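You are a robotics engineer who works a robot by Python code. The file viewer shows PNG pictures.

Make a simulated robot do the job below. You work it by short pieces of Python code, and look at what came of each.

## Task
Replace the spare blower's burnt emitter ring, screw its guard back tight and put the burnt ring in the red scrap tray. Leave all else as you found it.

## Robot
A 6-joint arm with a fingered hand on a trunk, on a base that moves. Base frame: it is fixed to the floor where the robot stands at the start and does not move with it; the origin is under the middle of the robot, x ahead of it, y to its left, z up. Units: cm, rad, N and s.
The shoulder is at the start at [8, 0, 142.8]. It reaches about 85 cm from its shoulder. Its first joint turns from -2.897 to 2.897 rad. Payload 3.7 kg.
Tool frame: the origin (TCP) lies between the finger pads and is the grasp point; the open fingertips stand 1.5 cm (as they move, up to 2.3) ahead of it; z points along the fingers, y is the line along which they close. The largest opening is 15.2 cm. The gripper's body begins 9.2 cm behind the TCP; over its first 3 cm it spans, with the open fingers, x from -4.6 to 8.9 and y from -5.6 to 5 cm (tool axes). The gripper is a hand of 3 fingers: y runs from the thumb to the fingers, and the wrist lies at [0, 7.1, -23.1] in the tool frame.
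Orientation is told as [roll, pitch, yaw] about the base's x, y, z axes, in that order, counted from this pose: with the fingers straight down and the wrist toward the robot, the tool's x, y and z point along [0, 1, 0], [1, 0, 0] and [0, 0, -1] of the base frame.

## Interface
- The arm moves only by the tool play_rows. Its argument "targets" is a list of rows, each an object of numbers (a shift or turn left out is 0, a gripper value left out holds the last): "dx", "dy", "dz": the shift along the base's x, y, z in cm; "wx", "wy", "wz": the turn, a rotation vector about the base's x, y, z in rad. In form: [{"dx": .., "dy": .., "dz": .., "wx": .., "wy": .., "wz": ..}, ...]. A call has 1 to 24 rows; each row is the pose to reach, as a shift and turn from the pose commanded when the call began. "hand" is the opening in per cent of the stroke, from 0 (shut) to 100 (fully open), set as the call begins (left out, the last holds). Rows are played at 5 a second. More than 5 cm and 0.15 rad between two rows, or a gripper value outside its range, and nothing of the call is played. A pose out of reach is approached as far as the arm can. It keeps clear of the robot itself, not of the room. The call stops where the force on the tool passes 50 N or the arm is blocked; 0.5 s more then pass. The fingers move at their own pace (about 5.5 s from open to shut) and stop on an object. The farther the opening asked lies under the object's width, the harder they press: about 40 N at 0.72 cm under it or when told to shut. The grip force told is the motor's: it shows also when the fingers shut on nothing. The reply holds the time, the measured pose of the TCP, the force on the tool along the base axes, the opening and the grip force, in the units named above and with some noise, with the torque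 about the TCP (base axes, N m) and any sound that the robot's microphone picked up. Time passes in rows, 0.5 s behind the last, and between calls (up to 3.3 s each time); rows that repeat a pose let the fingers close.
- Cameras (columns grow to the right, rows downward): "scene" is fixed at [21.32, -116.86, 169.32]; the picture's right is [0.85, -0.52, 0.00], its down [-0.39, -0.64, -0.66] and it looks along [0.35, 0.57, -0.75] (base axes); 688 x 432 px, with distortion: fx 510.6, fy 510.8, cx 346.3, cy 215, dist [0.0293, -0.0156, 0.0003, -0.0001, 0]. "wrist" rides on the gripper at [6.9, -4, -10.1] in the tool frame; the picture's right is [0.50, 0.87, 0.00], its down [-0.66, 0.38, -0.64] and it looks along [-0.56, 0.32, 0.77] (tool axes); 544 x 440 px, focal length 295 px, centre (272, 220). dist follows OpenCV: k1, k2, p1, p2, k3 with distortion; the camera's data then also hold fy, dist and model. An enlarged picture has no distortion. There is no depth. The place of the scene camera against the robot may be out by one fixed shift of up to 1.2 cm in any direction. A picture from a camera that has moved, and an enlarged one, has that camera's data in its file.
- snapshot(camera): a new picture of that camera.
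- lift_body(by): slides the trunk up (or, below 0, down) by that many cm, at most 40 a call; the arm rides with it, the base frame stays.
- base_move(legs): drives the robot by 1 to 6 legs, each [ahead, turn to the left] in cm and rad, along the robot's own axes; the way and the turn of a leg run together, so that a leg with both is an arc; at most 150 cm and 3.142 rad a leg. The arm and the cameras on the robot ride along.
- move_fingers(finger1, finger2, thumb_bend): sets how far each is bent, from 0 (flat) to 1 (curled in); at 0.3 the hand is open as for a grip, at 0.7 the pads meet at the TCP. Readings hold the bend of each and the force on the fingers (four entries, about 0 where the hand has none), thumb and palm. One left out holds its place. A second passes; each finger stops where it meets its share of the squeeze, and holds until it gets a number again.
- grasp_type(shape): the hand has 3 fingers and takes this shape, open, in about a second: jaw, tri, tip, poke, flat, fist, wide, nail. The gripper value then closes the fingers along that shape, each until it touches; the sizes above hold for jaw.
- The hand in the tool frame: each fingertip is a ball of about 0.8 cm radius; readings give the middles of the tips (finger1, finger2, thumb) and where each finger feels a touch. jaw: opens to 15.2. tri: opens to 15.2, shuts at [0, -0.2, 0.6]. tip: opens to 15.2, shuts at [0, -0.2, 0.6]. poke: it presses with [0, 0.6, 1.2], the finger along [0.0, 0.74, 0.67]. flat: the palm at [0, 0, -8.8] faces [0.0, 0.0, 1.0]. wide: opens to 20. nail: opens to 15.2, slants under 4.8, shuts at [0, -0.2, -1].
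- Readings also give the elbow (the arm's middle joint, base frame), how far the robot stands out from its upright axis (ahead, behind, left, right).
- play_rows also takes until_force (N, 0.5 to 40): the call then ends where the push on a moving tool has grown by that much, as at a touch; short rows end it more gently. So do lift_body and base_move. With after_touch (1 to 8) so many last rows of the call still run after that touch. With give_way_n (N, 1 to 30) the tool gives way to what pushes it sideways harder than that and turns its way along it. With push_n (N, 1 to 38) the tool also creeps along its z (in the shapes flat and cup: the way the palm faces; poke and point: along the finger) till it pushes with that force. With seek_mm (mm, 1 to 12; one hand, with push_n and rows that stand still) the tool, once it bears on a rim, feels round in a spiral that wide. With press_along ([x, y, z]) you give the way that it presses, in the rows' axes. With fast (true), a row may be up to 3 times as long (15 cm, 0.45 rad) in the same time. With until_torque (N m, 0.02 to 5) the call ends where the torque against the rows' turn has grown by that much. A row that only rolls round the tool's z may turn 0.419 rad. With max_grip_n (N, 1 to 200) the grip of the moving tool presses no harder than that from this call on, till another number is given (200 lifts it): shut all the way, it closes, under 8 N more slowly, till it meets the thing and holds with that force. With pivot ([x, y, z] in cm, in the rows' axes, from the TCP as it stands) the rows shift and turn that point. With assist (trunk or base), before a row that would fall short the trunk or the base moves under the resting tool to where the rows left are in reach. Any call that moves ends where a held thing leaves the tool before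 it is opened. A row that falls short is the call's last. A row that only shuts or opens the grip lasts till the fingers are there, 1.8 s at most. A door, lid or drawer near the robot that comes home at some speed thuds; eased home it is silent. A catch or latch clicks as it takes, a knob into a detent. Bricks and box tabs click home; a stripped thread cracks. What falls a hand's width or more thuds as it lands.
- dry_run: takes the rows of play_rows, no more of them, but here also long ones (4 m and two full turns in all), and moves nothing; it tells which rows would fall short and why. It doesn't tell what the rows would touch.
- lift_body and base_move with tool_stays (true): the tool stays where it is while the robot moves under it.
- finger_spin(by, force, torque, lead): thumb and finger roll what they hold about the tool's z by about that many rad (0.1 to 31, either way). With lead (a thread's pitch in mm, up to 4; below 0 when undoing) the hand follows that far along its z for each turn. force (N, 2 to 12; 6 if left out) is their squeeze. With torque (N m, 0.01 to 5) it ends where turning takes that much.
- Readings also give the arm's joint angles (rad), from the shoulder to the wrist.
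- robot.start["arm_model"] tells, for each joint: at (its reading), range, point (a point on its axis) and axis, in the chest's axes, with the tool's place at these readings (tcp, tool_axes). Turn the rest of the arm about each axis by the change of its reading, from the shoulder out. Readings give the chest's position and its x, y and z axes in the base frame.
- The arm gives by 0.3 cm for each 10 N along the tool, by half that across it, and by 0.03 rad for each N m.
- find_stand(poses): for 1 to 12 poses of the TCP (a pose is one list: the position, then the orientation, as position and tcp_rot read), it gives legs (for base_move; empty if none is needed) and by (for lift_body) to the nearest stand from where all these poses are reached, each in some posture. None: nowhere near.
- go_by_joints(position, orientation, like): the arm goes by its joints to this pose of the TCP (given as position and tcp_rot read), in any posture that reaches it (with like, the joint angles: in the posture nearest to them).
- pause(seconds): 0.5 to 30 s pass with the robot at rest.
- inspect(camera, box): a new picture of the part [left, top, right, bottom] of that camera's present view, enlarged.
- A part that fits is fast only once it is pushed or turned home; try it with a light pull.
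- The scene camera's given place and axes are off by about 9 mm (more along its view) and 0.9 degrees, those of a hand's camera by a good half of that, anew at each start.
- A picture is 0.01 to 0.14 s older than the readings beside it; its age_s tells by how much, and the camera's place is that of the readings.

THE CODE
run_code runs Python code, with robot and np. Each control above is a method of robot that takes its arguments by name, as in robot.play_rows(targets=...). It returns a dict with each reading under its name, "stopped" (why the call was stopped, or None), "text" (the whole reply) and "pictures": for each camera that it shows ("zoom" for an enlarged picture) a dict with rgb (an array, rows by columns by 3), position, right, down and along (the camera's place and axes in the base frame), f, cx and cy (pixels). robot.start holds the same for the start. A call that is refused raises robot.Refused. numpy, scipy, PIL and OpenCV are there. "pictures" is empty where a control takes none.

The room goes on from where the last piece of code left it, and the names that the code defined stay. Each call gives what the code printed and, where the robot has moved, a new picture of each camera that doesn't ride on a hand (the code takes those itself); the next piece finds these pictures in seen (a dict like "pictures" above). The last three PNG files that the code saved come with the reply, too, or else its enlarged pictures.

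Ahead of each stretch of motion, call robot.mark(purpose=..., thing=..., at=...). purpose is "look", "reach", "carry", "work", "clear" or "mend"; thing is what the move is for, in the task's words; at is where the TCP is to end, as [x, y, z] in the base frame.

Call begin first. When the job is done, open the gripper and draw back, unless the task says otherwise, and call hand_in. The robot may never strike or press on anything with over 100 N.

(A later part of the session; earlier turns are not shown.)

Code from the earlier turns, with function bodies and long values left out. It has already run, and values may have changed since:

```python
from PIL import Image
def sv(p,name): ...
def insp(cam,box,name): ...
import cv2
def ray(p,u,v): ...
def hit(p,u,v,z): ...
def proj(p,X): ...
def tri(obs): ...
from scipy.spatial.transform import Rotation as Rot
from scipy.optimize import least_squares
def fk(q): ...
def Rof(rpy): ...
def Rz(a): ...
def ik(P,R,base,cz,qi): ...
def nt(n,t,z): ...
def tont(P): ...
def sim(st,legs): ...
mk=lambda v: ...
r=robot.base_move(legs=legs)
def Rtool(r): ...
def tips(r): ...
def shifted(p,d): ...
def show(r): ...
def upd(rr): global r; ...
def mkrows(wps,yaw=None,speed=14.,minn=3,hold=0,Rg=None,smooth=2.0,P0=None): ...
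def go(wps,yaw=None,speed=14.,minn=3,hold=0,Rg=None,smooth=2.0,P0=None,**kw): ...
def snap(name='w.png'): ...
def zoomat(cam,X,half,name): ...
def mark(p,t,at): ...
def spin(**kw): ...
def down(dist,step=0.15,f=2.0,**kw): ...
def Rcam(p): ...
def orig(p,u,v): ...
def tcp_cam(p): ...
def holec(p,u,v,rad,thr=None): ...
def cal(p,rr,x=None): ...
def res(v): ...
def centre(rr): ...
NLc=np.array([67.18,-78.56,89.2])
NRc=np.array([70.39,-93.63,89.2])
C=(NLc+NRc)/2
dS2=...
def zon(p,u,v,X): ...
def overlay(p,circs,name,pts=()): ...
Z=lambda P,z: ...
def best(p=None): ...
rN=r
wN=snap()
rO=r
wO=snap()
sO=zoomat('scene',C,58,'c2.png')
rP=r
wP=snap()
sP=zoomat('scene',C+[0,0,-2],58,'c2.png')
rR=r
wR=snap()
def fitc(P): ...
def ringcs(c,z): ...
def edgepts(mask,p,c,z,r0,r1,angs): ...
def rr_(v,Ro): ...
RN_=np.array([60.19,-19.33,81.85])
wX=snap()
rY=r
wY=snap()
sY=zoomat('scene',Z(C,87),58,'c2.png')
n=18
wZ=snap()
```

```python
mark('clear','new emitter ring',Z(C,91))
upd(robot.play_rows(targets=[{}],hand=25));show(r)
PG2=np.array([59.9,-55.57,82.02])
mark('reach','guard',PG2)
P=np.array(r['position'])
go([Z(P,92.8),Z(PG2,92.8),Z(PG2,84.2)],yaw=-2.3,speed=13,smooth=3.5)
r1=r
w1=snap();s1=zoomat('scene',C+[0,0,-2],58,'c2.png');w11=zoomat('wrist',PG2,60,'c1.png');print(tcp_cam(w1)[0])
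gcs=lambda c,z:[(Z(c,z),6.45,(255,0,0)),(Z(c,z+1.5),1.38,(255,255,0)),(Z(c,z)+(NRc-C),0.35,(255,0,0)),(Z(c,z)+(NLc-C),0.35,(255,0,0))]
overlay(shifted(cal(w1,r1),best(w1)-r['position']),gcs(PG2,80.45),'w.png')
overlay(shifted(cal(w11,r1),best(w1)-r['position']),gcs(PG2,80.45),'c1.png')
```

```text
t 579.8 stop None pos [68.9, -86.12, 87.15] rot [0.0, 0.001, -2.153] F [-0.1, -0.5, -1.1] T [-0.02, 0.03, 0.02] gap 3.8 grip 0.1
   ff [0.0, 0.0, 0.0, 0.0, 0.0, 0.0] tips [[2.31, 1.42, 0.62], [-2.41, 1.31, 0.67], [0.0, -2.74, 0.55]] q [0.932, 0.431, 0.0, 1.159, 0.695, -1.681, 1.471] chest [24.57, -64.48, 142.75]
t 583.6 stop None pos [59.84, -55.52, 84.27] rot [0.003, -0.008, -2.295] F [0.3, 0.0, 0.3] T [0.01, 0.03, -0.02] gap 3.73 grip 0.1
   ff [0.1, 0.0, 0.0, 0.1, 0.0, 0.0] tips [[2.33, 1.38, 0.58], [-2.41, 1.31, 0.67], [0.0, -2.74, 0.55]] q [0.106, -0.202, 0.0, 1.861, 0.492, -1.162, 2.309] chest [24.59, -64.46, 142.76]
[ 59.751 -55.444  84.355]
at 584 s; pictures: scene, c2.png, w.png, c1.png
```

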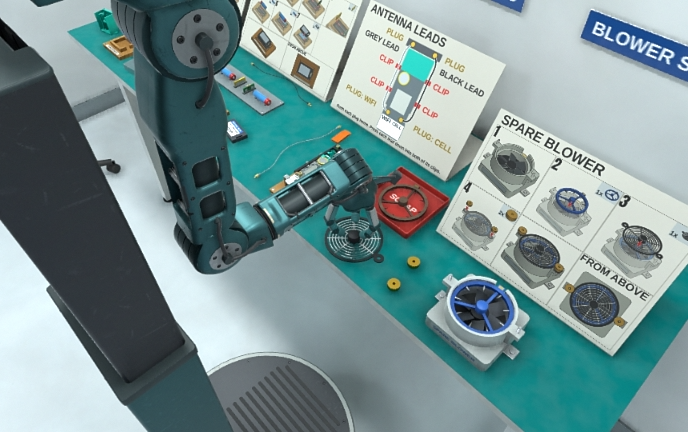

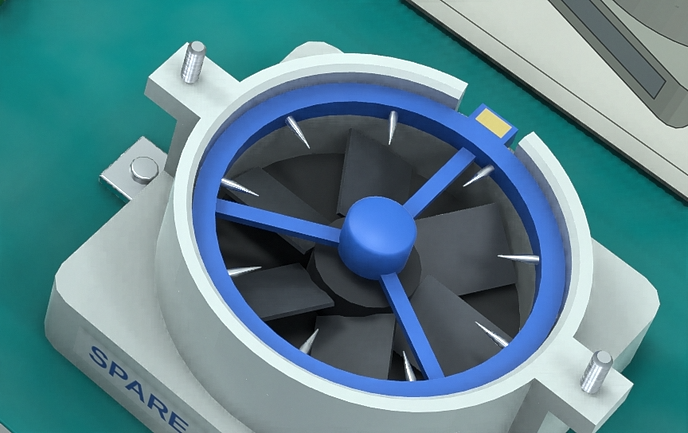

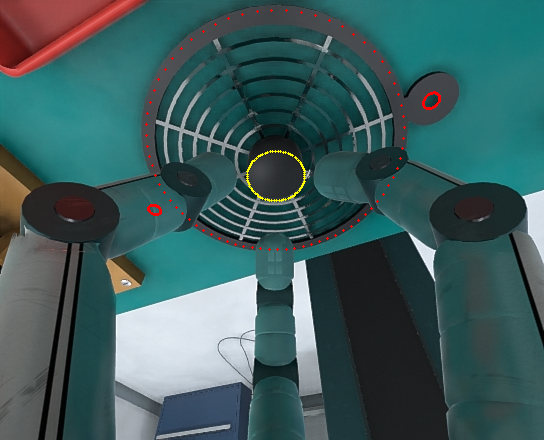

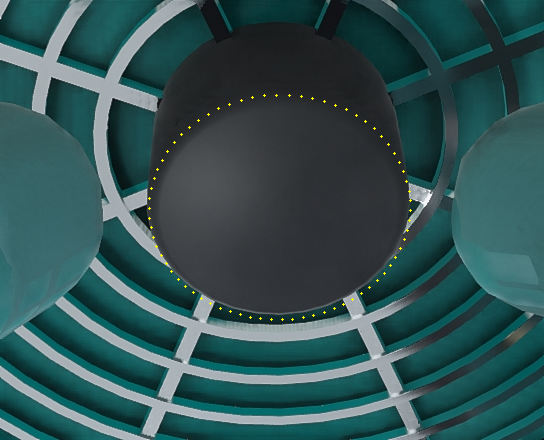

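```python
go([[59.93,-55.57,82.0]],yaw=-2.3,minn=6,until_force=3,P0=best(w1))
upd(robot.play_rows(targets=[{}],hand=0,max_grip_n=12));show(r);print(centre(r),r.get('mean force'),r.get('touch'))
r2=r;w2=snap('c0.png')
assert 2.1<r['finger_gap']<2.7
mark('carry','guard',Z(C,89))
P=best(w2)
go([Z(P,93),Z(C,93),Z(C,91.5)],yaw=-2.3,speed=10.5,smooth=3,P0=P)
r3=r
w3=snap();s3=zoomat('scene',C,58,'c2.png');w31=zoomat('wrist',Z(NRc,89.3),46,'c1.png');print(tcp_cam(w3)[0])
```

```text
t 585.1 stop None pos [59.86, -55.53, 81.94] rot [0.0, 0.001, -2.304] F [0.0, 0.0, -1.2] T [0.0, 0.0, -0.02] gap 3.73 grip 0.1
   ff [0.0, 0.0, 0.0, 0.0, 0.0, 0.0] tips [[2.33, 1.38, 0.58], [-2.41, 1.31, 0.67], [0.0, -2.74, 0.55]] q [0.115, -0.197, 0.0, 1.763, 0.522, -1.077, 2.257] chest [24.58, -64.47, 142.76]
t 586.5 stop None pos [59.83, -55.52, 81.93] rot [0.0, 0.001, -2.304] F [0.1, 0.4, -0.5] T [-0.02, 0.0, 0.0] gap 2.19 grip 11.5
   ff [11.5, 10.5, 0.0, 0.1, 11.4, 0.0] tips [[1.68, 0.95, 0.62], [-1.75, 0.95, 0.6], [-0.04, -1.77, 0.6]] q [0.115, -0.199, 0.0, 1.765, 0.522, -1.075, 2.257] chest [24.58, -64.46, 142.75]
(array([ 59.717, -55.594,  81.93 ]), array([-0.035,  0.131]), np.float64(1.9006683413512415)) [0.02, -0.21, 0.37] [[1.22, 0.73, 0.67], [-1.24, 0.83, 0.68], [0.0, -1.18, 0.64]]
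t 591.1 stop None pos [68.9, -86.3, 91.5] rot [-0.006, 0.003, -2.296] F [0.1, -0.3, -0.6] T [-0.01, 0.01, -0.01] gap 2.21 grip 12.1
   ff [11.5, 10.6, 0.0, 0.1, 11.3, 0.1] tips [[1.68, 0.95, 0.62], [-1.75, 0.95, 0.6], [-0.04, -1.77, 0.6]] q [0.937, 0.4, 0.0, 1.374, 0.714, -1.735, 1.698] chest [24.58, -64.48, 142.76]
[ 68.737 -86.288  91.52 ]
at 591 s; pictures: scene, w.png, c2.png, c1.png
```

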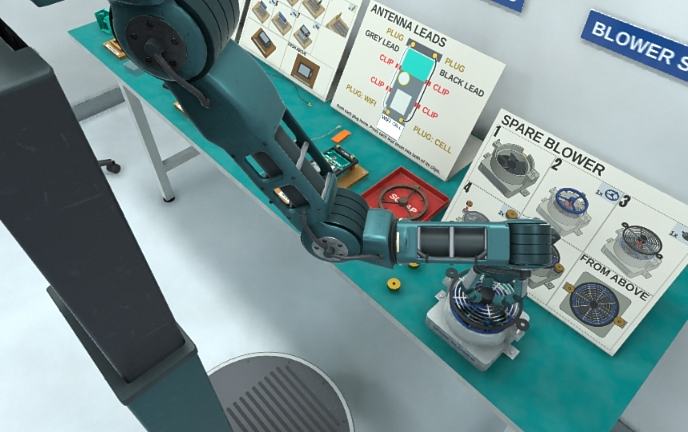

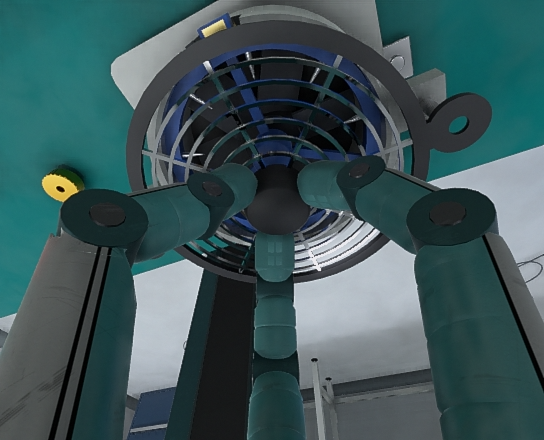

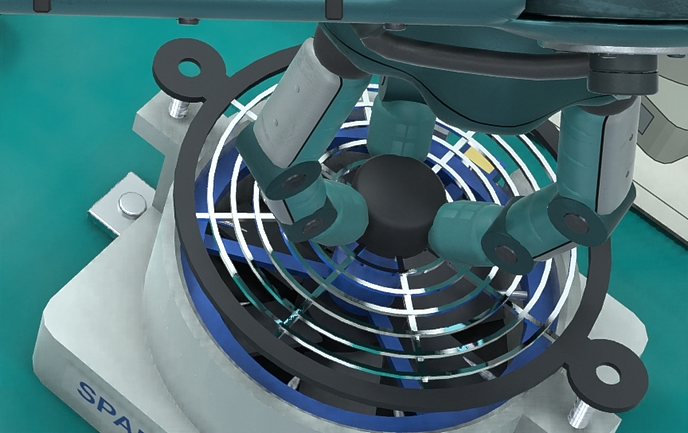

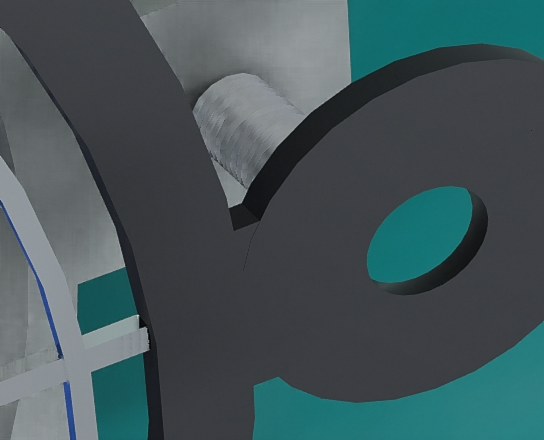

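```python
w32=insp('wrist',[110,5,310,167],'c0.png');w33=insp('wrist',[300,5,500,167],'c1.png');w34=insp('wrist',[165,150,395,336],'c2.png')
print(w3['rgb'][30,300],w3['rgb'][150,133],w3['rgb'][140,450],w3['rgb'][272,330],wO['rgb'][30,300],wO['rgb'][150,133],wP['rgb'][30,300],wP['rgb'][150,133])
```

```text
[51 54 56] [65 68 70] [48 50 54] [64 66 71] [54 55 59] [68 70 74] [67 70 73] [70 73 75]
at 591 s; pictures: c0.png, c1.png, c2.png
```

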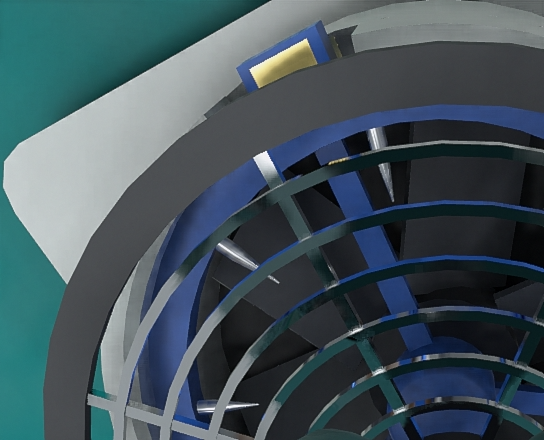

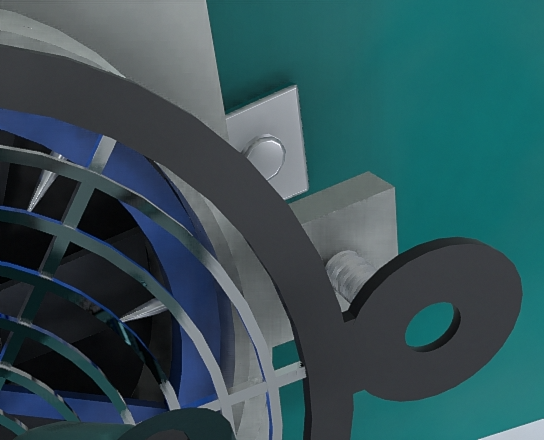

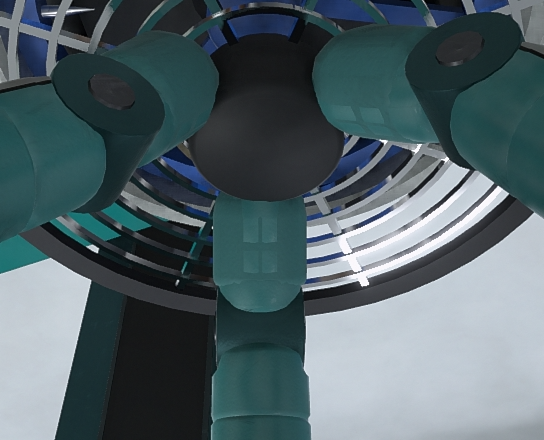

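```python
from scipy.ndimage import map_coordinates,gaussian_filter1d
def edge_at(img,uv,nrm,half=5):
    s=np.arange(-half,half+.01,0.1);X=uv[None]+s[:,None]*nrm[None]
    pr=np.array([map_coordinates(img[...,k].astype(float),[X[:,1],X[:,0]],order=1,mode='nearest') for k in range(3)]).T
    ins=pr[:8].mean(0);d=np.linalg.norm(pr-ins,axis=1)
    g=gaussian_filter1d(d,5,order=1);i=np.argmax(g)
    return X[i],g[i]*10
ua=(NRc-C)/np.linalg.norm(NRc-C);ub=np.cross([0,0,1],ua)
def gmodel():
    P=[];Nn=[]
    for a in -2.3+2.094+np.r_[np.arange(-1.0,0.2,0.1),np.arange(0.6,1.4,0.1),-1.38,2.45,2.55,-2.4,-2.5,-2.6,-2.7,-2.8]:
        d=np.array([np.cos(a),np.sin(a),0]);z=87.2 if abs(a+0.206)<0.55 else 87.5
        P.append(Z(C,z)+6.5*d);Nn.append(d)
    for a in np.arange(-2.0,0.7,0.3):
        d=np.cos(a)*ua+np.sin(a)*ub;P.append(Z(NRc,87.5)+1.12*d);Nn.append(d)
    return np.array(P),np.array(Nn)
GP,GN=gmodel()
def meas(q,P,Nn,half):
    U=[];NN=[];G=[]
    for X,d in zip(P,Nn):
        uv=proj(q,X);tg=proj(q,X+0.02*np.cross([0,0,1],d))-uv;n=np.array([tg[1],-tg[0]]);n/=np.linalg.norm(n)
        if n@(proj(q,X+0.02*d)-uv)<0:n=-n
        e,g=edge_at(np.array(q['rgb']),uv,n,half);U.append(e);NN.append(n);G.append(g)
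    return np.array(U),np.array(NN),np.array(G)
qN=cal(wN,rN);U,_,G=meas(qN,GP,GN,5)
GP2=np.array([hit(qN,u,v,X[2]) for (u,v),X in zip(U,GP)]);print(((GP2-GP)*GN).sum(1),G.round())
C0=Z(C,87.5)
def tf(v,P): return (P-C0)@Rot.from_rotvec(v[3:]).as_matrix().T+C0+v[:3]
def gfit(q,v0):
    v=np.array(v0,float)
    for half in (7,4,3):
        U,NN,G=meas(q,tf(v,GP2),GN,half)
        s=least_squares(lambda v:np.array([(proj(q,X)-u)@n for X,u,n in zip(tf(v,GP2),U,NN)]),v,loss='soft_l1',f_scale=0.2);v=s.x
    return v,s.fun
for nm,p,rr in (('O',wO,rO),('P',wP,rP),('2',w2,r2),('3',w3,r3)):
    v,e=gfit(cal(p,rr),np.r_[np.array(rr['position'])-rN['position'],0,0,0]);print(nm,v,np.median(np.abs(e)).round(2),np.abs(e).max().round(2))
v3=v
print('holes',tf(v3,np.array([Z(NRc,87.5),Z(NLc,87.5)])),NRc,NLc)
sa=zoomat('scene',Z(NLc,89)-dS2,20,'c0.png');sb=zoomat('scene',Z(NRc,89)-dS2,20,'c1.png');print(sa['f'])
```

```text
[ 0.131  0.14   0.134  0.129  0.124  0.127  0.124  0.122  0.121  0.107  0.115  0.121  0.115  0.116  0.136  0.148  0.152  0.161  0.167  0.174  0.12
  0.19  -0.362  0.114  0.128  0.141  0.136  0.139  0.018  0.035  0.042  0.074  0.09   0.081  0.09   0.089  0.079  0.068] [ 29.  28.  18.  67.  37.   7.  15.  19.   8.   2.   4.  11.   3.   5.   4.   6.  13.  22.   7.  14.  27.  43.  15. 147. 145. 131. 171. 148.  30.
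  31.  38.  42.  36.  34.  31.  30.  26.  28.]
O [-0.034 -0.103  2.577 -0.001  0.009 -0.001] 0.12 0.61
P [-9.008 30.546 -6.991 -0.001 -0.     0.002] 0.17 1.39
2 [-9.116 30.519 -7.15  -0.016 -0.062  0.008] 0.41 1.74
3 [-0.042 -0.264  2.603  0.001  0.004  0.017] 0.19 0.84
holes [[ 70.477 -93.865  90.091]
 [ 67.01  -78.852  90.115]] [ 70.39 -93.63  89.2 ] [ 67.18 -78.56  89.2 ]
8156.5
at 591 s; pictures: c0.png, c1.png
```

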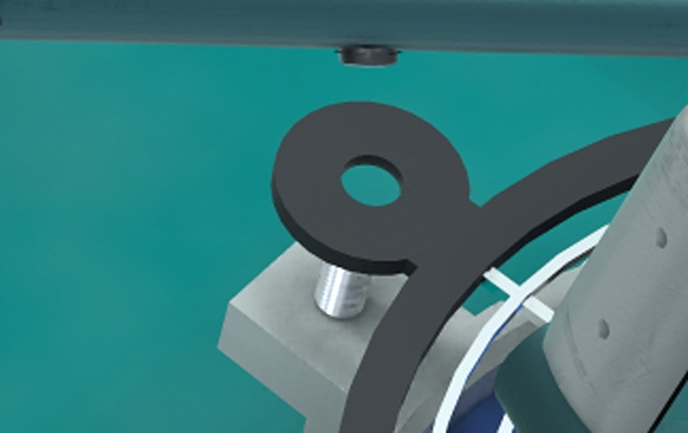

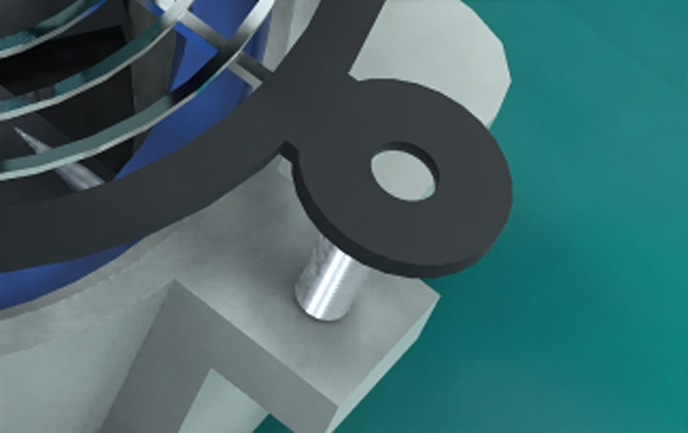

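```python
def gmodel():
    P=[];Nn=[]
    for a in -2.3+2.094+np.r_[np.arange(-1.0,0.2,0.1),np.arange(0.65,1.4,0.1),-1.38,2.45,-2.4,-2.5,-2.6,-2.7,-2.8]:
        d=np.array([np.cos(a),np.sin(a),0]);z=87.2 if abs(a+0.206)<0.55 else 87.5
        P.append(Z(C,z)+6.68*d);Nn.append(d)
    for a in np.arange(-2.0,0.7,0.3):
        d=np.cos(a)*ua+np.sin(a)*ub;P.append(Z(NRc,87.5)+1.2*d);Nn.append(d)
    return np.array(P),np.array(Nn)
GP,GN=gmodel()
U,_,G=meas(qN,GP,GN,5)
GP2=np.array([hit(qN,u,v,X[2]) for (u,v),X in zip(U,GP)]);print(((GP2-GP)*GN).sum(1),G.round())
def dots(q,P,name):
    im=cv2.resize(np.array(q['rgb'])[:300,100:510],None,fx=2,fy=2,interpolation=cv2.INTER_CUBIC)
    for X in P:
        u,v=proj(q,X);cv2.circle(im,(int(round((u-100)*2+.5)),int(round(v*2+.5))),1,(255,0,0),-1)
    Image.fromarray(im).save(name)
dots(qN,GP2,'c0.png')
for nm,p,rr in (('O',wO,rO),('P',wP,rP),('2',w2,r2),('3',w3,r3)):
    v,e=gfit(cal(p,rr),np.r_[np.array(rr['position'])-rN['position'],0,0,0]);print(nm,v,np.median(np.abs(e)).round(2),np.abs(e).max().round(2))
    if nm in '23': dots(cal(p,rr),tf(v,GP2),'d%s.png'%nm)
v3=v
print('holes',tf(v3,np.array([Z(NRc,87.5),Z(NLc,87.5)])),NRc,NLc)
```

```text
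[-0.043 -0.038  0.03  -0.046 -0.045 -0.031 -0.035 -0.04  -0.037 -0.024 -0.029 -0.029 -0.012 -0.009 -0.003  0.016  0.007  0.007  0.027  0.033 -0.047
  0.042 -0.058 -0.051 -0.053 -0.036 -0.065 -0.059 -0.04  -0.037 -0.021  0.02   0.005  0.016  0.01   0.    -0.009] [ 53.  27.  53.  79.  61.  56.  48.  73.  87.  85.  82.  65.  89.  92. 115.  98. 115.  28.  26.  31.  23.  37. 171. 173. 142. 154. 142.  30.  29.
  35.  84.  41.  37.  34.  29.  27.  27.]
O [-0.074 -0.123  2.566  0.001  0.006  0.002] 0.11 2.2
P [-9.05  30.529 -6.996  0.001 -0.005  0.006] 0.2 1.68
2 [-9.167 30.498 -6.966 -0.003 -0.005  0.017] 0.21 1.71
3 [-0.082 -0.287  2.602  0.005  0.002  0.021] 0.14 2.58
holes [[ 70.463 -93.882  90.064]
 [ 66.944 -78.882  90.14 ]] [ 70.39 -93.63  89.2 ] [ 67.18 -78.56  89.2 ]
at 591 s; pictures: c0.png, d2.png, d3.png
```

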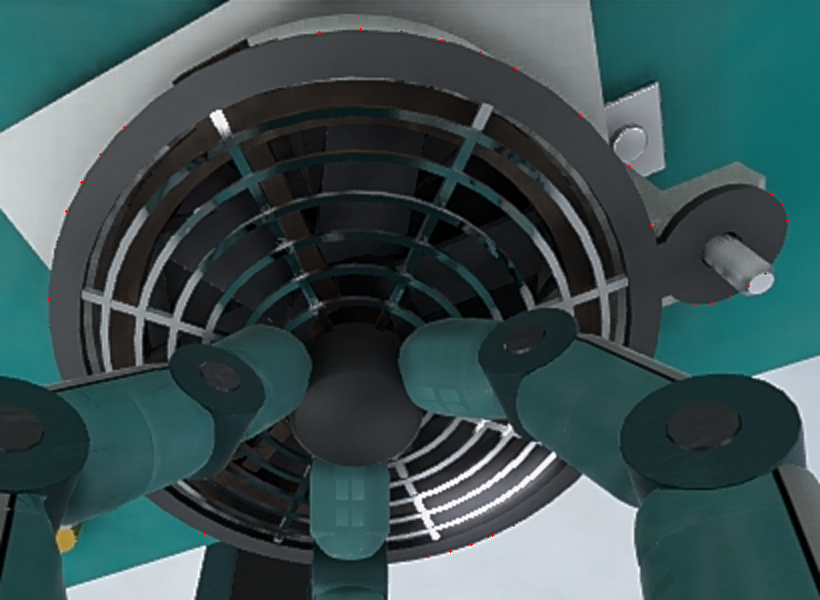

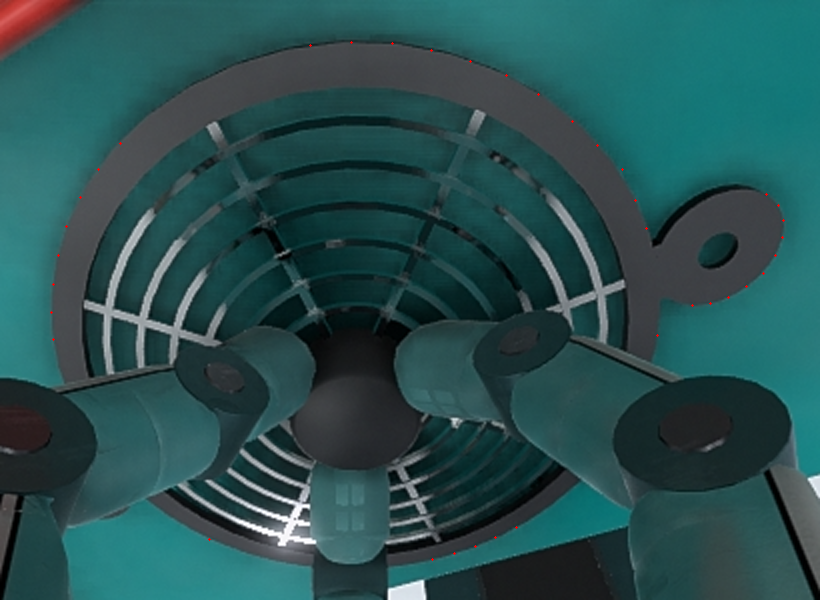

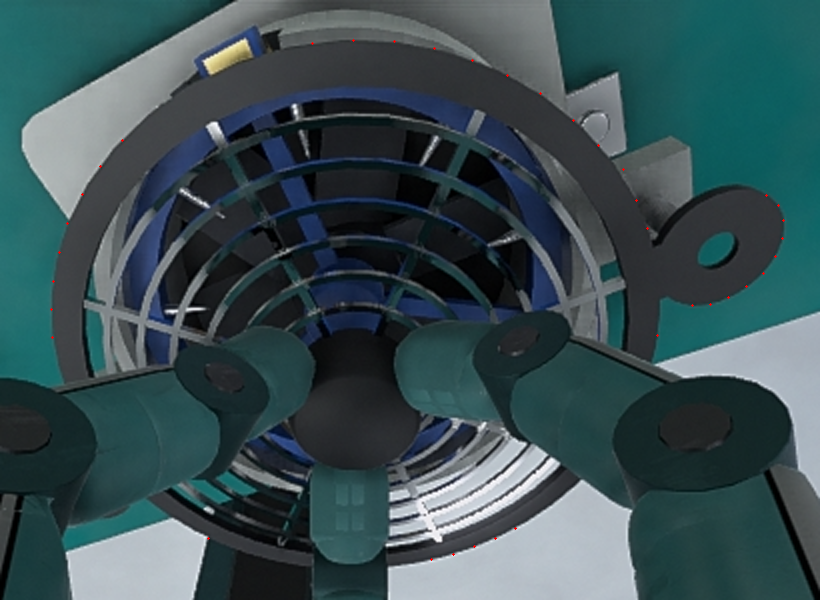

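```python
for X,uv0,p,uv in ((NLc,(196.5,48),sa,(372,180.5)),(NRc,(603.5,358),sb,(405,171.5))):
    s0=hit(sP,*uv0,89.05)
    print([ (hit(p,*uv,z)-s0)[:2] for z in (90.0,90.1,90.2)])
print('lifted earlier',[(hit(sO,*uv,90.1)-hit(sP,*uv0,89.05))[:2] for uv,uv0 in (((192.5,62.5),(196.5,48)),((605.5,375.5),(603.5,358)))])
# static features in the wrist views
q3=cal(w33,r3);q32=cal(w32,r3);qR=cal(wR,rR);qY=cal(wY,rY)
print('bracket corner now',hit(q3,394.5,186,87.2),'R',hit(qR,390+331/4-.375,90+107/4-.375,87.2),'stud in R',hit(qR,390+307/4-.375,90+292/4-.375,89.05))
print('hole now',hit(cal(w31,r3),427,240,90.08))
print('base corner now',hit(q32,3,172,82.9),'N',hit(qN,89.5,80,82.9),'R',hit(qR,98,52,82.9))
```

```text
[array([-0.012, -0.038]), array([-0.071, -0.085]), array([-0.129, -0.133])]
[array([ 0.313, -0.041]), array([ 0.25 , -0.069]), array([ 0.187, -0.097])]
lifted earlier [array([0.128, 0.014]), array([ 0.126, -0.07 ])]
bracket corner now [ 71.55  -94.463  87.2  ] R [ 71.449 -94.424  87.2  ] stud in R [ 70.366 -93.661  89.05 ]
hole now [ 70.463 -93.946  90.08 ]
base corner now [ 74.175 -77.824  82.9  ] N [ 74.203 -77.666  82.9  ] R [ 73.963 -77.657  82.9  ]
at 591 s; pictures: none, as the robot has not moved
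```

```python
upd(robot.play_rows(targets=[{'dx':0.03*s,'dy':0.15*s,'dz':-0.7*s,'wz':-0.02*s} for s in (0.3,0.7,1)],until_force=3));show(r)
r4=r
w4=snap();print(tcp_cam(w4)[0]);v4,e=gfit(cal(w4,r4),v3+[0,0.15,-0.7,0,0,-0.02]);print(v4)
sa=zoomat('scene',Z(NLc,89)-dS2,20,'c0.png');sb=zoomat('scene',Z(NRc,89)-dS2,20,'c1.png');w41=zoomat('wrist',Z(NRc,89.0),46,'c2.png')
```

```text
t 592.0 stop None pos [68.91, -85.84, 90.7] rot [-0.004, 0.005, -2.315] F [-0.6, 0.0, -0.7] T [-0.01, -0.02, 0.03] gap 2.21 grip 11.6
   ff [11.5, 10.6, 0.0, 0.0, 11.3, 0.0] tips [[1.68, 0.95, 0.62], [-1.75, 0.95, 0.6], [-0.04, -1.77, 0.6]] q [0.932, 0.389, 0.0, 1.361, 0.709, -1.702, 1.703] chest [24.58, -64.48, 142.75]
[ 68.875 -86.004  90.898]
[-0.071  0.18   1.793  0.003 -0.002  0.002]
at 592 s; pictures: scene, c0.png, c1.png, c2.png
```

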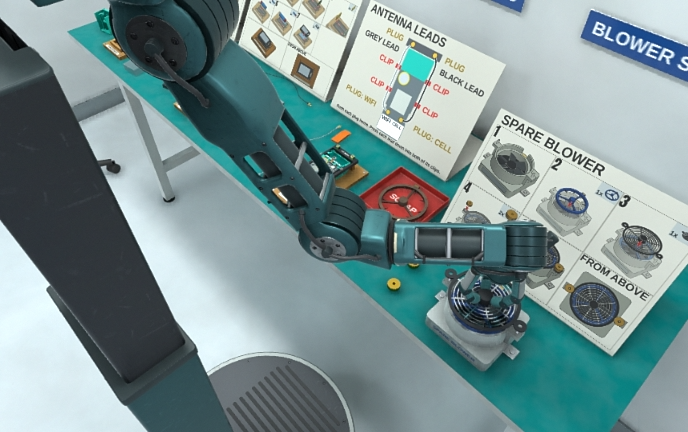

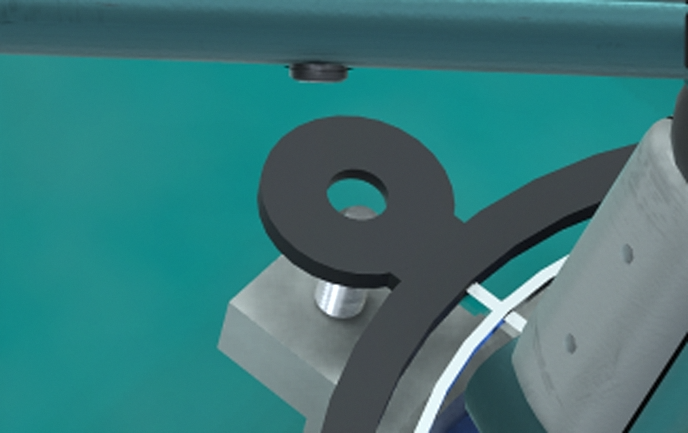

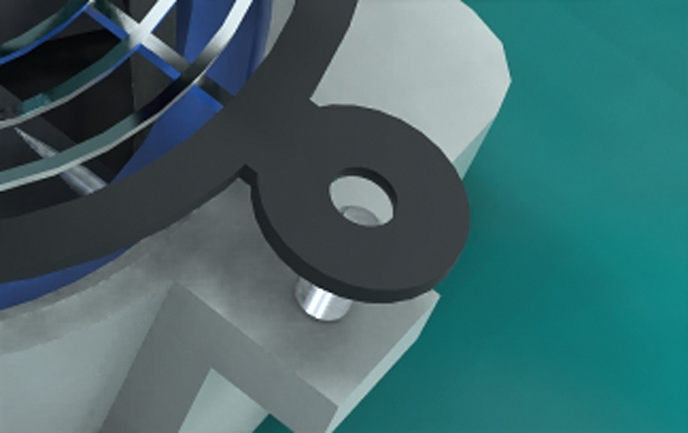

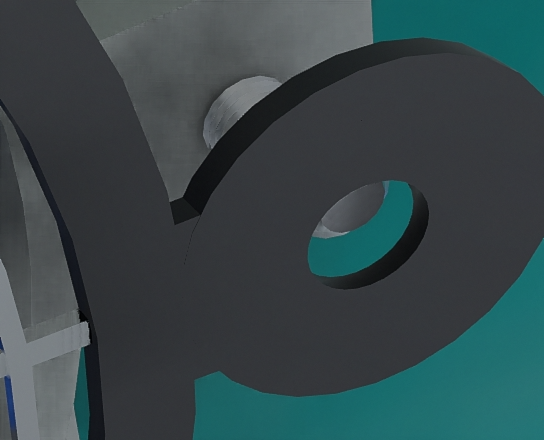

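```python
def off3(obs,X0):
    def f(d): return np.concatenate([(proj(p,X0+d)-proj(p,X0)-(np.array(b)-np.array(a)))/p['f']*np.linalg.norm(X0-p['position']) for p,a,b in obs])
    s=least_squares(f,np.zeros(3));return s.x,s.fun
uR=proj(sb,hit(sP,603.5,358,89.05));uL=proj(sa,hit(sP,196.5,48,89.05));print(uR,uL)
d,e=off3([(shifted(sb,dS2),uR,(363,196.5)),(cal(w41,r4),(352,204),(368,234))],Z(NRc,89.05));print(d,e)
print('L',hit(sa,357.5,195,89.05+d[2]+0.04)-hit(sa,*uL,89.05))
```

```text
[360.113 225.537] [359.122 224.053]
[0.004 0.114 0.458] [ 0.006  0.001 -0.004  0.003]
L [-0.036  0.105  0.498]
at 592 s; pictures: none, as the robot has not moved
```

```python
rows=[{'dx':0.015,'dy':-0.09,'dz':-z} for z in np.r_[0.03,0.1,np.arange(0.2,2.35,0.15)]]
upd(robot.play_rows(targets=rows,until_force=4));show(r)
r5=r
w5=snap();print(tcp_cam(w5)[0])
s5=zoomat('scene',C,58,'c2.png');w51=zoomat('wrist',Z(NRc,88),46,'c1.png')
```

```text
t 596.0 stop stopped in row 17: the force on the tool changed by as much as was asked; the commanded pose now lies on the row's line, as far along as the tool got pos [68.94, -85.95, 88.74] rot [-0.002, 0.007, -2.315] F [0.5, -0.6, 0.0] T [0.01, -0.02, 0.03] gap 2.22 grip 12.2
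   ff [12.0, 10.8, 0.0, 0.0, 11.9, 0.0] tips [[1.68, 0.95, 0.62], [-1.75, 0.95, 0.6], [-0.04, -1.77, 0.6]] q [0.934, 0.389, 0.0, 1.29, 0.705, -1.648, 1.656] chest [24.57, -64.48, 142.75]
[ 68.945 -86.053  88.775]
at 596 s; pictures: scene, w.png, c2.png, c1.png
```

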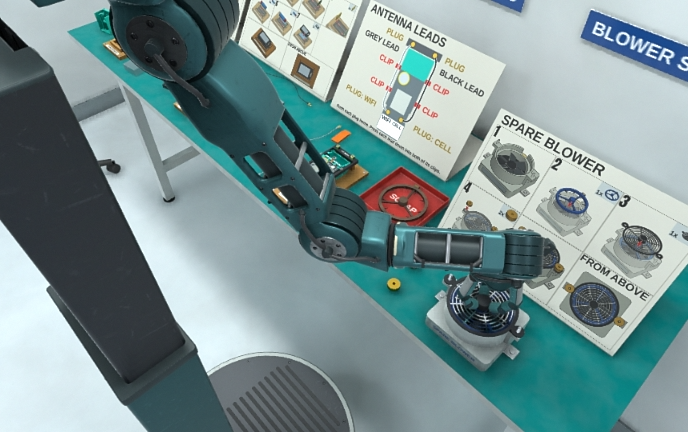

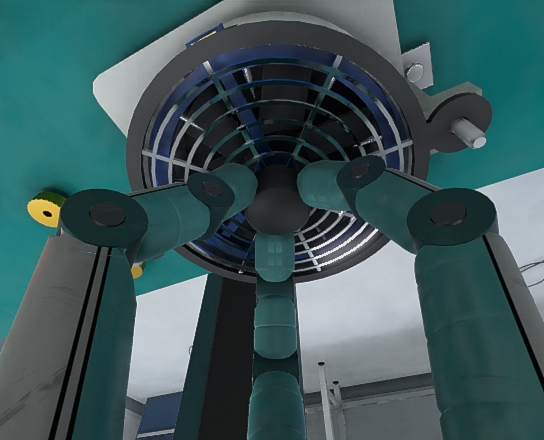

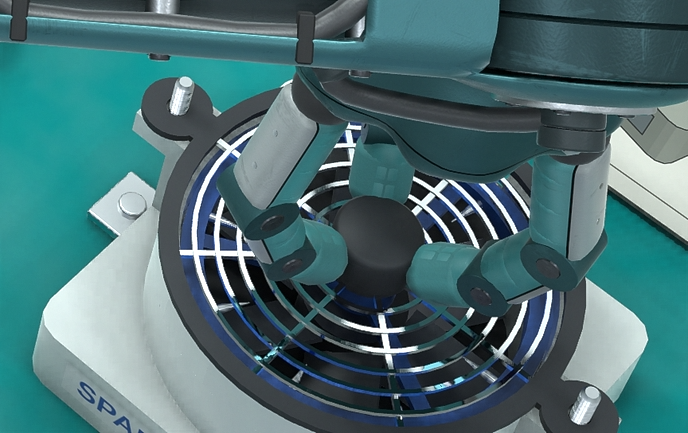

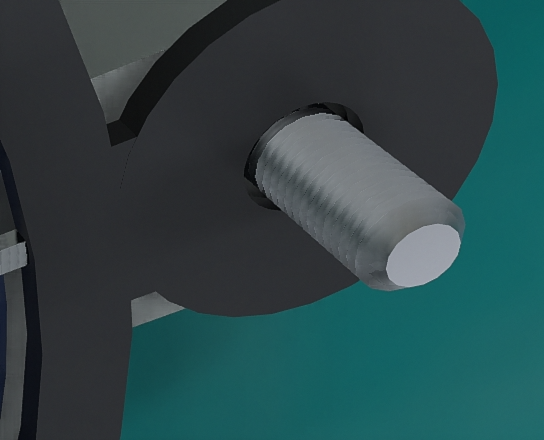

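```python
mark('clear','guard',Z(C,92))
upd(robot.play_rows(targets=[{},{},{},{'dz':0.3}],hand=26));show(r)
N1=np.array([60.0,-70.79,81.85])
mark('reach','right guard nut',N1)
P=np.array(r['position'])
go([Z(P,93),Z(N1,93),Z(N1,84.2)],yaw=-2.35,speed=12,smooth=3)
if r['stopped']: go([Z(P,93),Z(N1,93),Z(N1,84.2)],yaw=-2.35,speed=12,smooth=3)
r6=r
w6=zoomat('wrist',N1,60,'c1.png');s6=zoomat('scene',C,58,'c2.png')
def findhole(p,X):
    im=np.array(p['rgb']).astype(float);u,v=proj(p,X);sc=p['f']/((X-p['position'])@p['along'])
    yy,xx=np.mgrid[:im.shape[0],:im.shape[1]];m=((xx-u)/(0.85*sc))**2+((yy-v)/(0.7*sc))**2<1
    g=im[...,0];ref=np.median(g[m]);mm=(m&(g<0.72*ref)).astype(np.uint8)
    c=max(cv2.findContours(mm,cv2.RETR_EXTERNAL,cv2.CHAIN_APPROX_NONE)[0],key=cv2.contourArea)
    return cv2.fitEllipse(cv2.convexHull(c))
q=shifted(cal(w6,r6),best(w6)-r['position']);el=findhole(q,N1);print(el,hit(q,*el[0],81.89),best(w6))
```

```text
t 598.1 stop None pos [68.82, -85.99, 89.09] rot [-0.002, 0.005, -2.315] F [0.2, -0.3, 1.1] T [0.05, -0.03, -0.01] gap 4.05 grip 0.0
   ff [0.0, 0.0, 0.1, 0.0, 0.0, 0.0] tips [[2.53, 1.31, 0.6], [-2.4, 1.38, 0.59], [0.03, -2.85, 0.66]] q [0.934, 0.389, 0.0, 1.302, 0.705, -1.655, 1.663] chest [24.58, -64.49, 142.75]
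t 600.9 stop None pos [59.86, -70.69, 84.2] rot [-0.002, -0.003, -2.35] F [-0.2, -0.3, 0.1] T [-0.01, -0.01, 0.01] gap 4.02 grip 0.0
   ff [0.0, 0.0, 0.0, 0.1, 0.0, 0.1] tips [[2.46, 1.36, 0.6], [-2.4, 1.38, 0.59], [0.03, -2.85, 0.66]] q [0.719, -0.11, 0.0, 1.768, 0.672, -1.471, 1.834] chest [24.59, -64.48, 142.76]
((288.8838195800781, 217.56472778320312), (51.41448974609375, 60.46272659301758), 87.7098159790039) [ 59.895 -70.82   81.89 ] [ 59.947 -70.727  84.23 ]
at 601 s; pictures: scene, c1.png, c2.png
```

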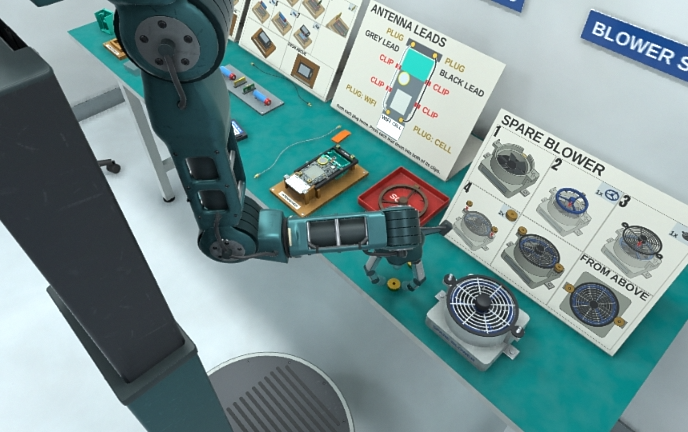

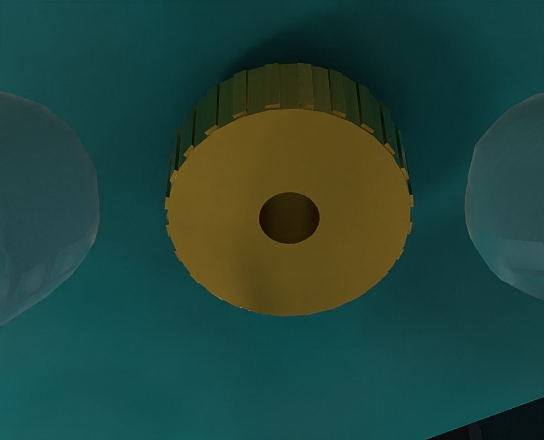

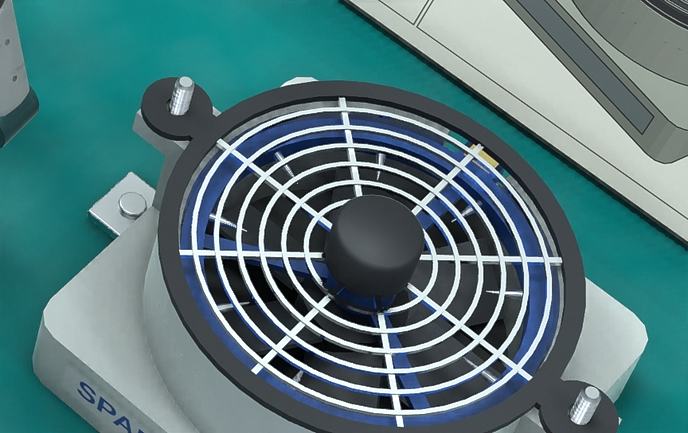

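```python
go([[59.91,-70.81,81.85]],yaw=-2.35,minn=6,until_force=3,P0=best(w6),hand=23)
upd(robot.play_rows(targets=[{}],hand=0,max_grip_n=8));show(r);print(centre(r),r.get('mean force'),r.get('touch'))
r7=r;w7=zoomat('wrist',N1,60,'c0.png')
assert 1.9<r['finger_gap']<2.7
mark('carry','right guard nut',Z(NRc,89.6))
P=best(w7)
go([Z(P,93.3),Z(NRc,93.3),Z(NRc,91.4)],yaw=-2.13,speed=11,smooth=2.5,P0=P)
r8=r
w8=zoomat('wrist',Z(NRc,89.7),70,'c1.png');s8=zoomat('scene',Z(NRc,89.7)-dS2,30,'c2.png');print(tcp_cam(w8)[0])
```

```text
t 602.5 stop None pos [60.0, -70.86, 81.79] rot [-0.002, -0.003, -2.35] F [0.3, 0.6, -0.4] T [-0.01, -0.02, 0.01] gap 3.53 grip 0.2
   ff [0.1, 0.0, 0.1, 0.0, 0.1, 0.1] tips [[2.24, 1.32, 0.65], [-2.24, 1.33, 0.55], [0.08, -2.55, 0.59]] q [0.723, -0.101, 0.0, 1.67, 0.681, -1.403, 1.773] chest [24.58, -64.47, 142.75]
t 603.8 stop None pos [59.99, -70.85, 81.82] rot [-0.002, -0.003, -2.35] F [0.2, -0.7, 1.4] T [0.0, -0.02, 0.03] gap 2.0 grip 5.5
   ff [5.1, 5.4, 0.0, 0.0, 5.9, 0.0] tips [[1.56, 0.87, 0.68], [-1.7, 1.06, 0.55], [-0.03, -1.85, 0.54]] q [0.724, -0.101, 0.0, 1.672, 0.681, -1.405, 1.773] chest [24.58, -64.46, 142.75]
(array([ 59.88 , -70.784,  81.82 ]), array([-0.124,  0.03 ]), np.float64(1.8823361722298741)) [0.13, 0.08, 0.2] [[1.1, 0.6, 0.53], [-1.18, 0.73, 0.62], [-0.15, -1.21, 0.56]]
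t 607.9 stop None pos [70.46, -93.79, 91.48] rot [0.001, 0.008, -2.133] F [0.2, -0.6, -0.9] T [0.01, 0.0, 0.02] gap 2.1 grip 8.1
   ff [6.4, 7.4, 0.0, 0.0, 7.3, 0.0] tips [[1.56, 0.87, 0.68], [-1.7, 1.06, 0.55], [-0.03, -1.85, 0.54]] q [1.03, 0.681, 0.0, 0.871, 0.686, -1.724, 1.356] chest [24.57, -64.49, 142.76]
[ 70.34  -93.715  91.558]
at 608 s; pictures: scene, c0.png, c1.png, c2.png
```

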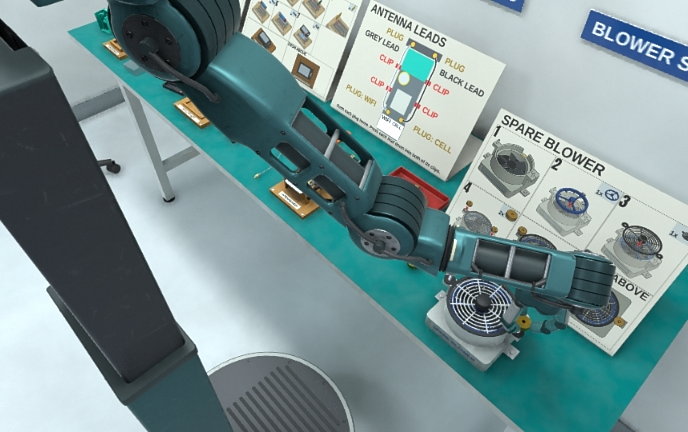

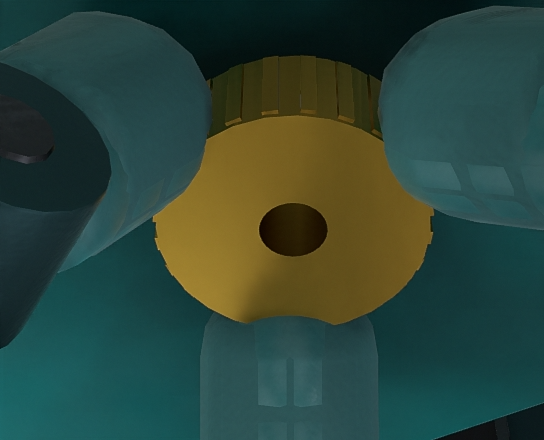

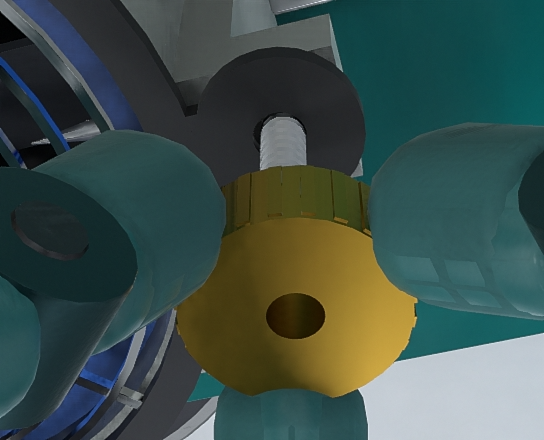

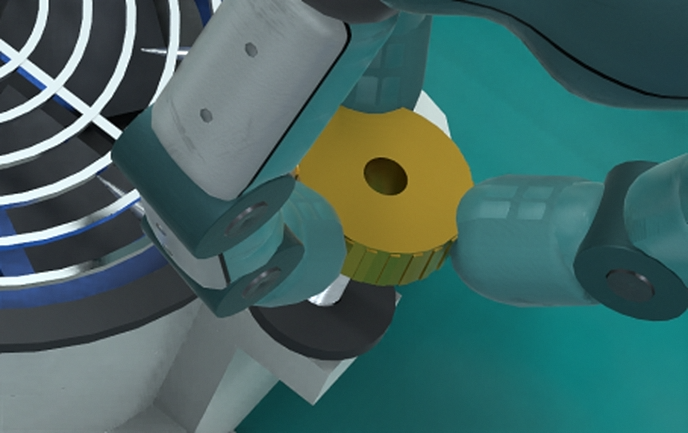

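```python
Image.fromarray(np.hstack([cv2.resize(np.array(s6['rgb'])[373:433,555:615],None,fx=8,fy=8,interpolation=cv2.INTER_CUBIC),cv2.resize(np.array(s6['rgb'])[70:130,150:210],None,fx=8,fy=8,interpolation=cv2.INTER_CUBIC)])).save('c0.png')
def local(p,X,p0,uv0):
    o,d=ray(p0,*uv0);return shifted(p,(X-o)-d*((X-o)@d))
qs6=local(s6,Z(NRc,89.05),sP,(603.5,358))
print([(proj(qs6,Z(NRc,z))-[555,373])*8+3.5 for z in (89.05,87.5)])
qs=local(s8,Z(NRc,89.05),sP,(603.5,358))
q=cal(w8,r8);qw=local(q,Z(NRc,87.5),q,(283,136.5))
print(tri([(qs,385.5,176.5),(qw,295.7,315.7)]),NRc,qw['position']-q['position'])
print('by size',2.631*w8['f']/242, (tri([(qs,385.5,176.5),(qw,295.7,315.7)])[0]-qw['position'])@qw['along'])
```

```text
[array([298.477, 168.33 ]), array([193.881, 375.449])]
(array([ 70.324, -93.765,  91.391]), [0.02, 0.02]) [ 70.39 -93.63  89.2 ] [ 0.025  0.046 -0.012]
by size 12.445064876033058 12.58439188698111
at 608 s; pictures: c0.png
```

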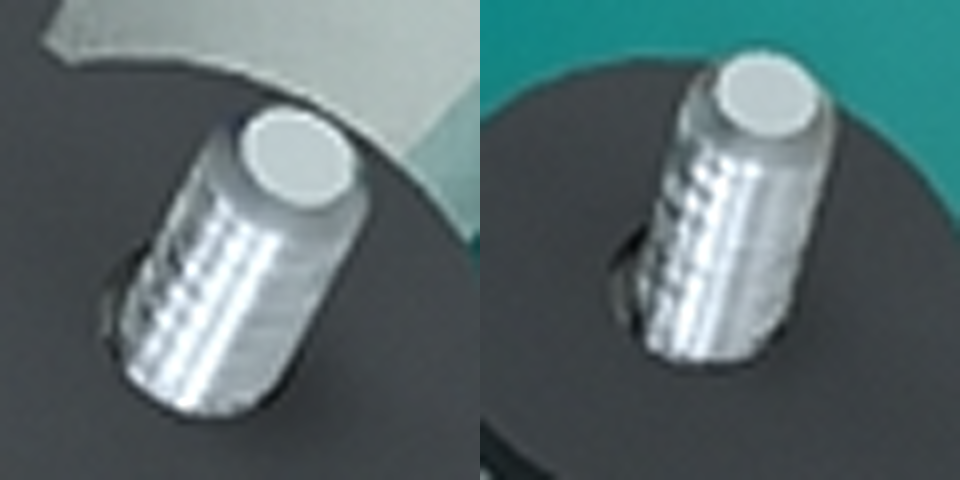

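```python
qs=local(s8,Z(NRc,89.05),s6,(591.8,392.2));qw=local(q,Z(NRc,87.53),q,(283,136.5))
X,e=tri([(qs,385.5,176.5),(qw,295.7,315.7)]);d=NRc-X;print(X,e,d)
rows=[{'dx':float(0.85*d[0]),'dy':float(0.85*d[1]),'dz':-float(z)} for z in np.r_[0.1,0.25,np.arange(0.4,2.5,0.13)]]
upd(robot.play_rows(targets=rows,until_force=3));show(r)
r9=r
w9=zoomat('wrist',Z(NRc,89.2),60,'c1.png');s9=zoomat('scene',Z(NRc,89.7)-dS2,30,'c2.png');print(tcp_cam(w9)[0])
```

```text
[ 70.295 -93.777  91.373] [0.0, 0.0] [ 0.095  0.147 -2.173]
t 611.9 stop stopped in row 18: the force on the tool changed by as much as was asked; the commanded pose now lies on the row's line, as far along as the tool got pos [70.52, -93.55, 89.47] rot [0.002, 0.008, -2.131] F [0.7, -1.0, 0.7] T [-0.03, 0.0, -0.01] gap 2.11 grip 8.2
   ff [7.1, 7.1, 0.0, 0.0, 7.8, 0.0] tips [[1.56, 0.87, 0.68], [-1.7, 1.06, 0.55], [0.06, -1.75, 0.6]] q [1.026, 0.7, 0.0, 0.757, 0.681, -1.649, 1.297] chest [24.55, -64.46, 142.75]
[ 70.467 -93.739  89.534]
at 612 s; pictures: scene, c1.png, c2.png
```

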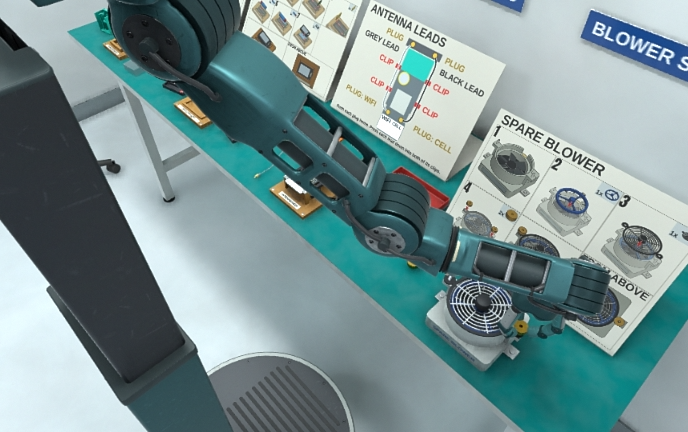

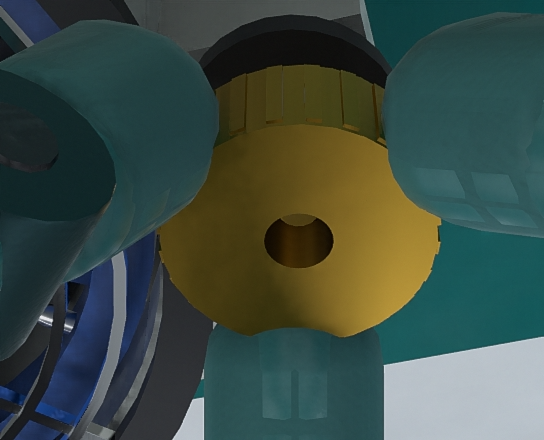

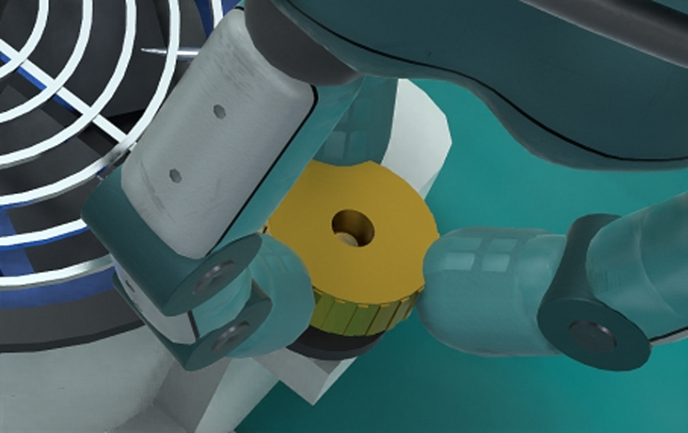

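```python
mark('work','right guard nut',Z(NRc,89.15))
spin(by=28,force=8,lead=1.0,torque=0.2);print(r['text'][-200:])
TOT=r['fingers rolled']
w9=zoomat('wrist',Z(NRc,89.2),60,'c1.png');s9=zoomat('scene',Z(NRc,89.7)-dS2,30,'c2.png');print(tcp_cam(w9)[0])
```

```text
t 671.1 stop None pos [70.42, -93.69, 88.94] rot [-0.018, 0.012, 2.912] F [1.4, -0.7, 0.6] T [0.03, -0.02, -0.02] gap 2.74 grip 0.1
   ff [0.0, 0.0, 0.0, 0.0, 0.1, 0.0] tips [[1.99, 1.13, 0.67], [-1.87, 1.08, 0.6], [0.1, -2.25, 0.61]] q [0.969, 0.391, 0.0, 1.292, 0.4, -1.089, 2.534] chest [24.58, -64.48, 142.75]
    {'mean force': [0.21, 0.2, 0.27], 'fingers rolled': 10.647, 'strokes': 10}
205]
stands out: [45.4, 26.8, 30.4, 48.9]
chest position: [24.58, -64.48, 142.75]
chest axes: [[0.9792, 0.2027, 0.0], [-0.2027, 0.9792, 0.0001], [0.0, -0.0001, 1.0]]
fingers rolled: 10.647
strokes: 10
[ 70.334 -93.772  88.989]
at 671 s; pictures: scene, c1.png, c2.png
```

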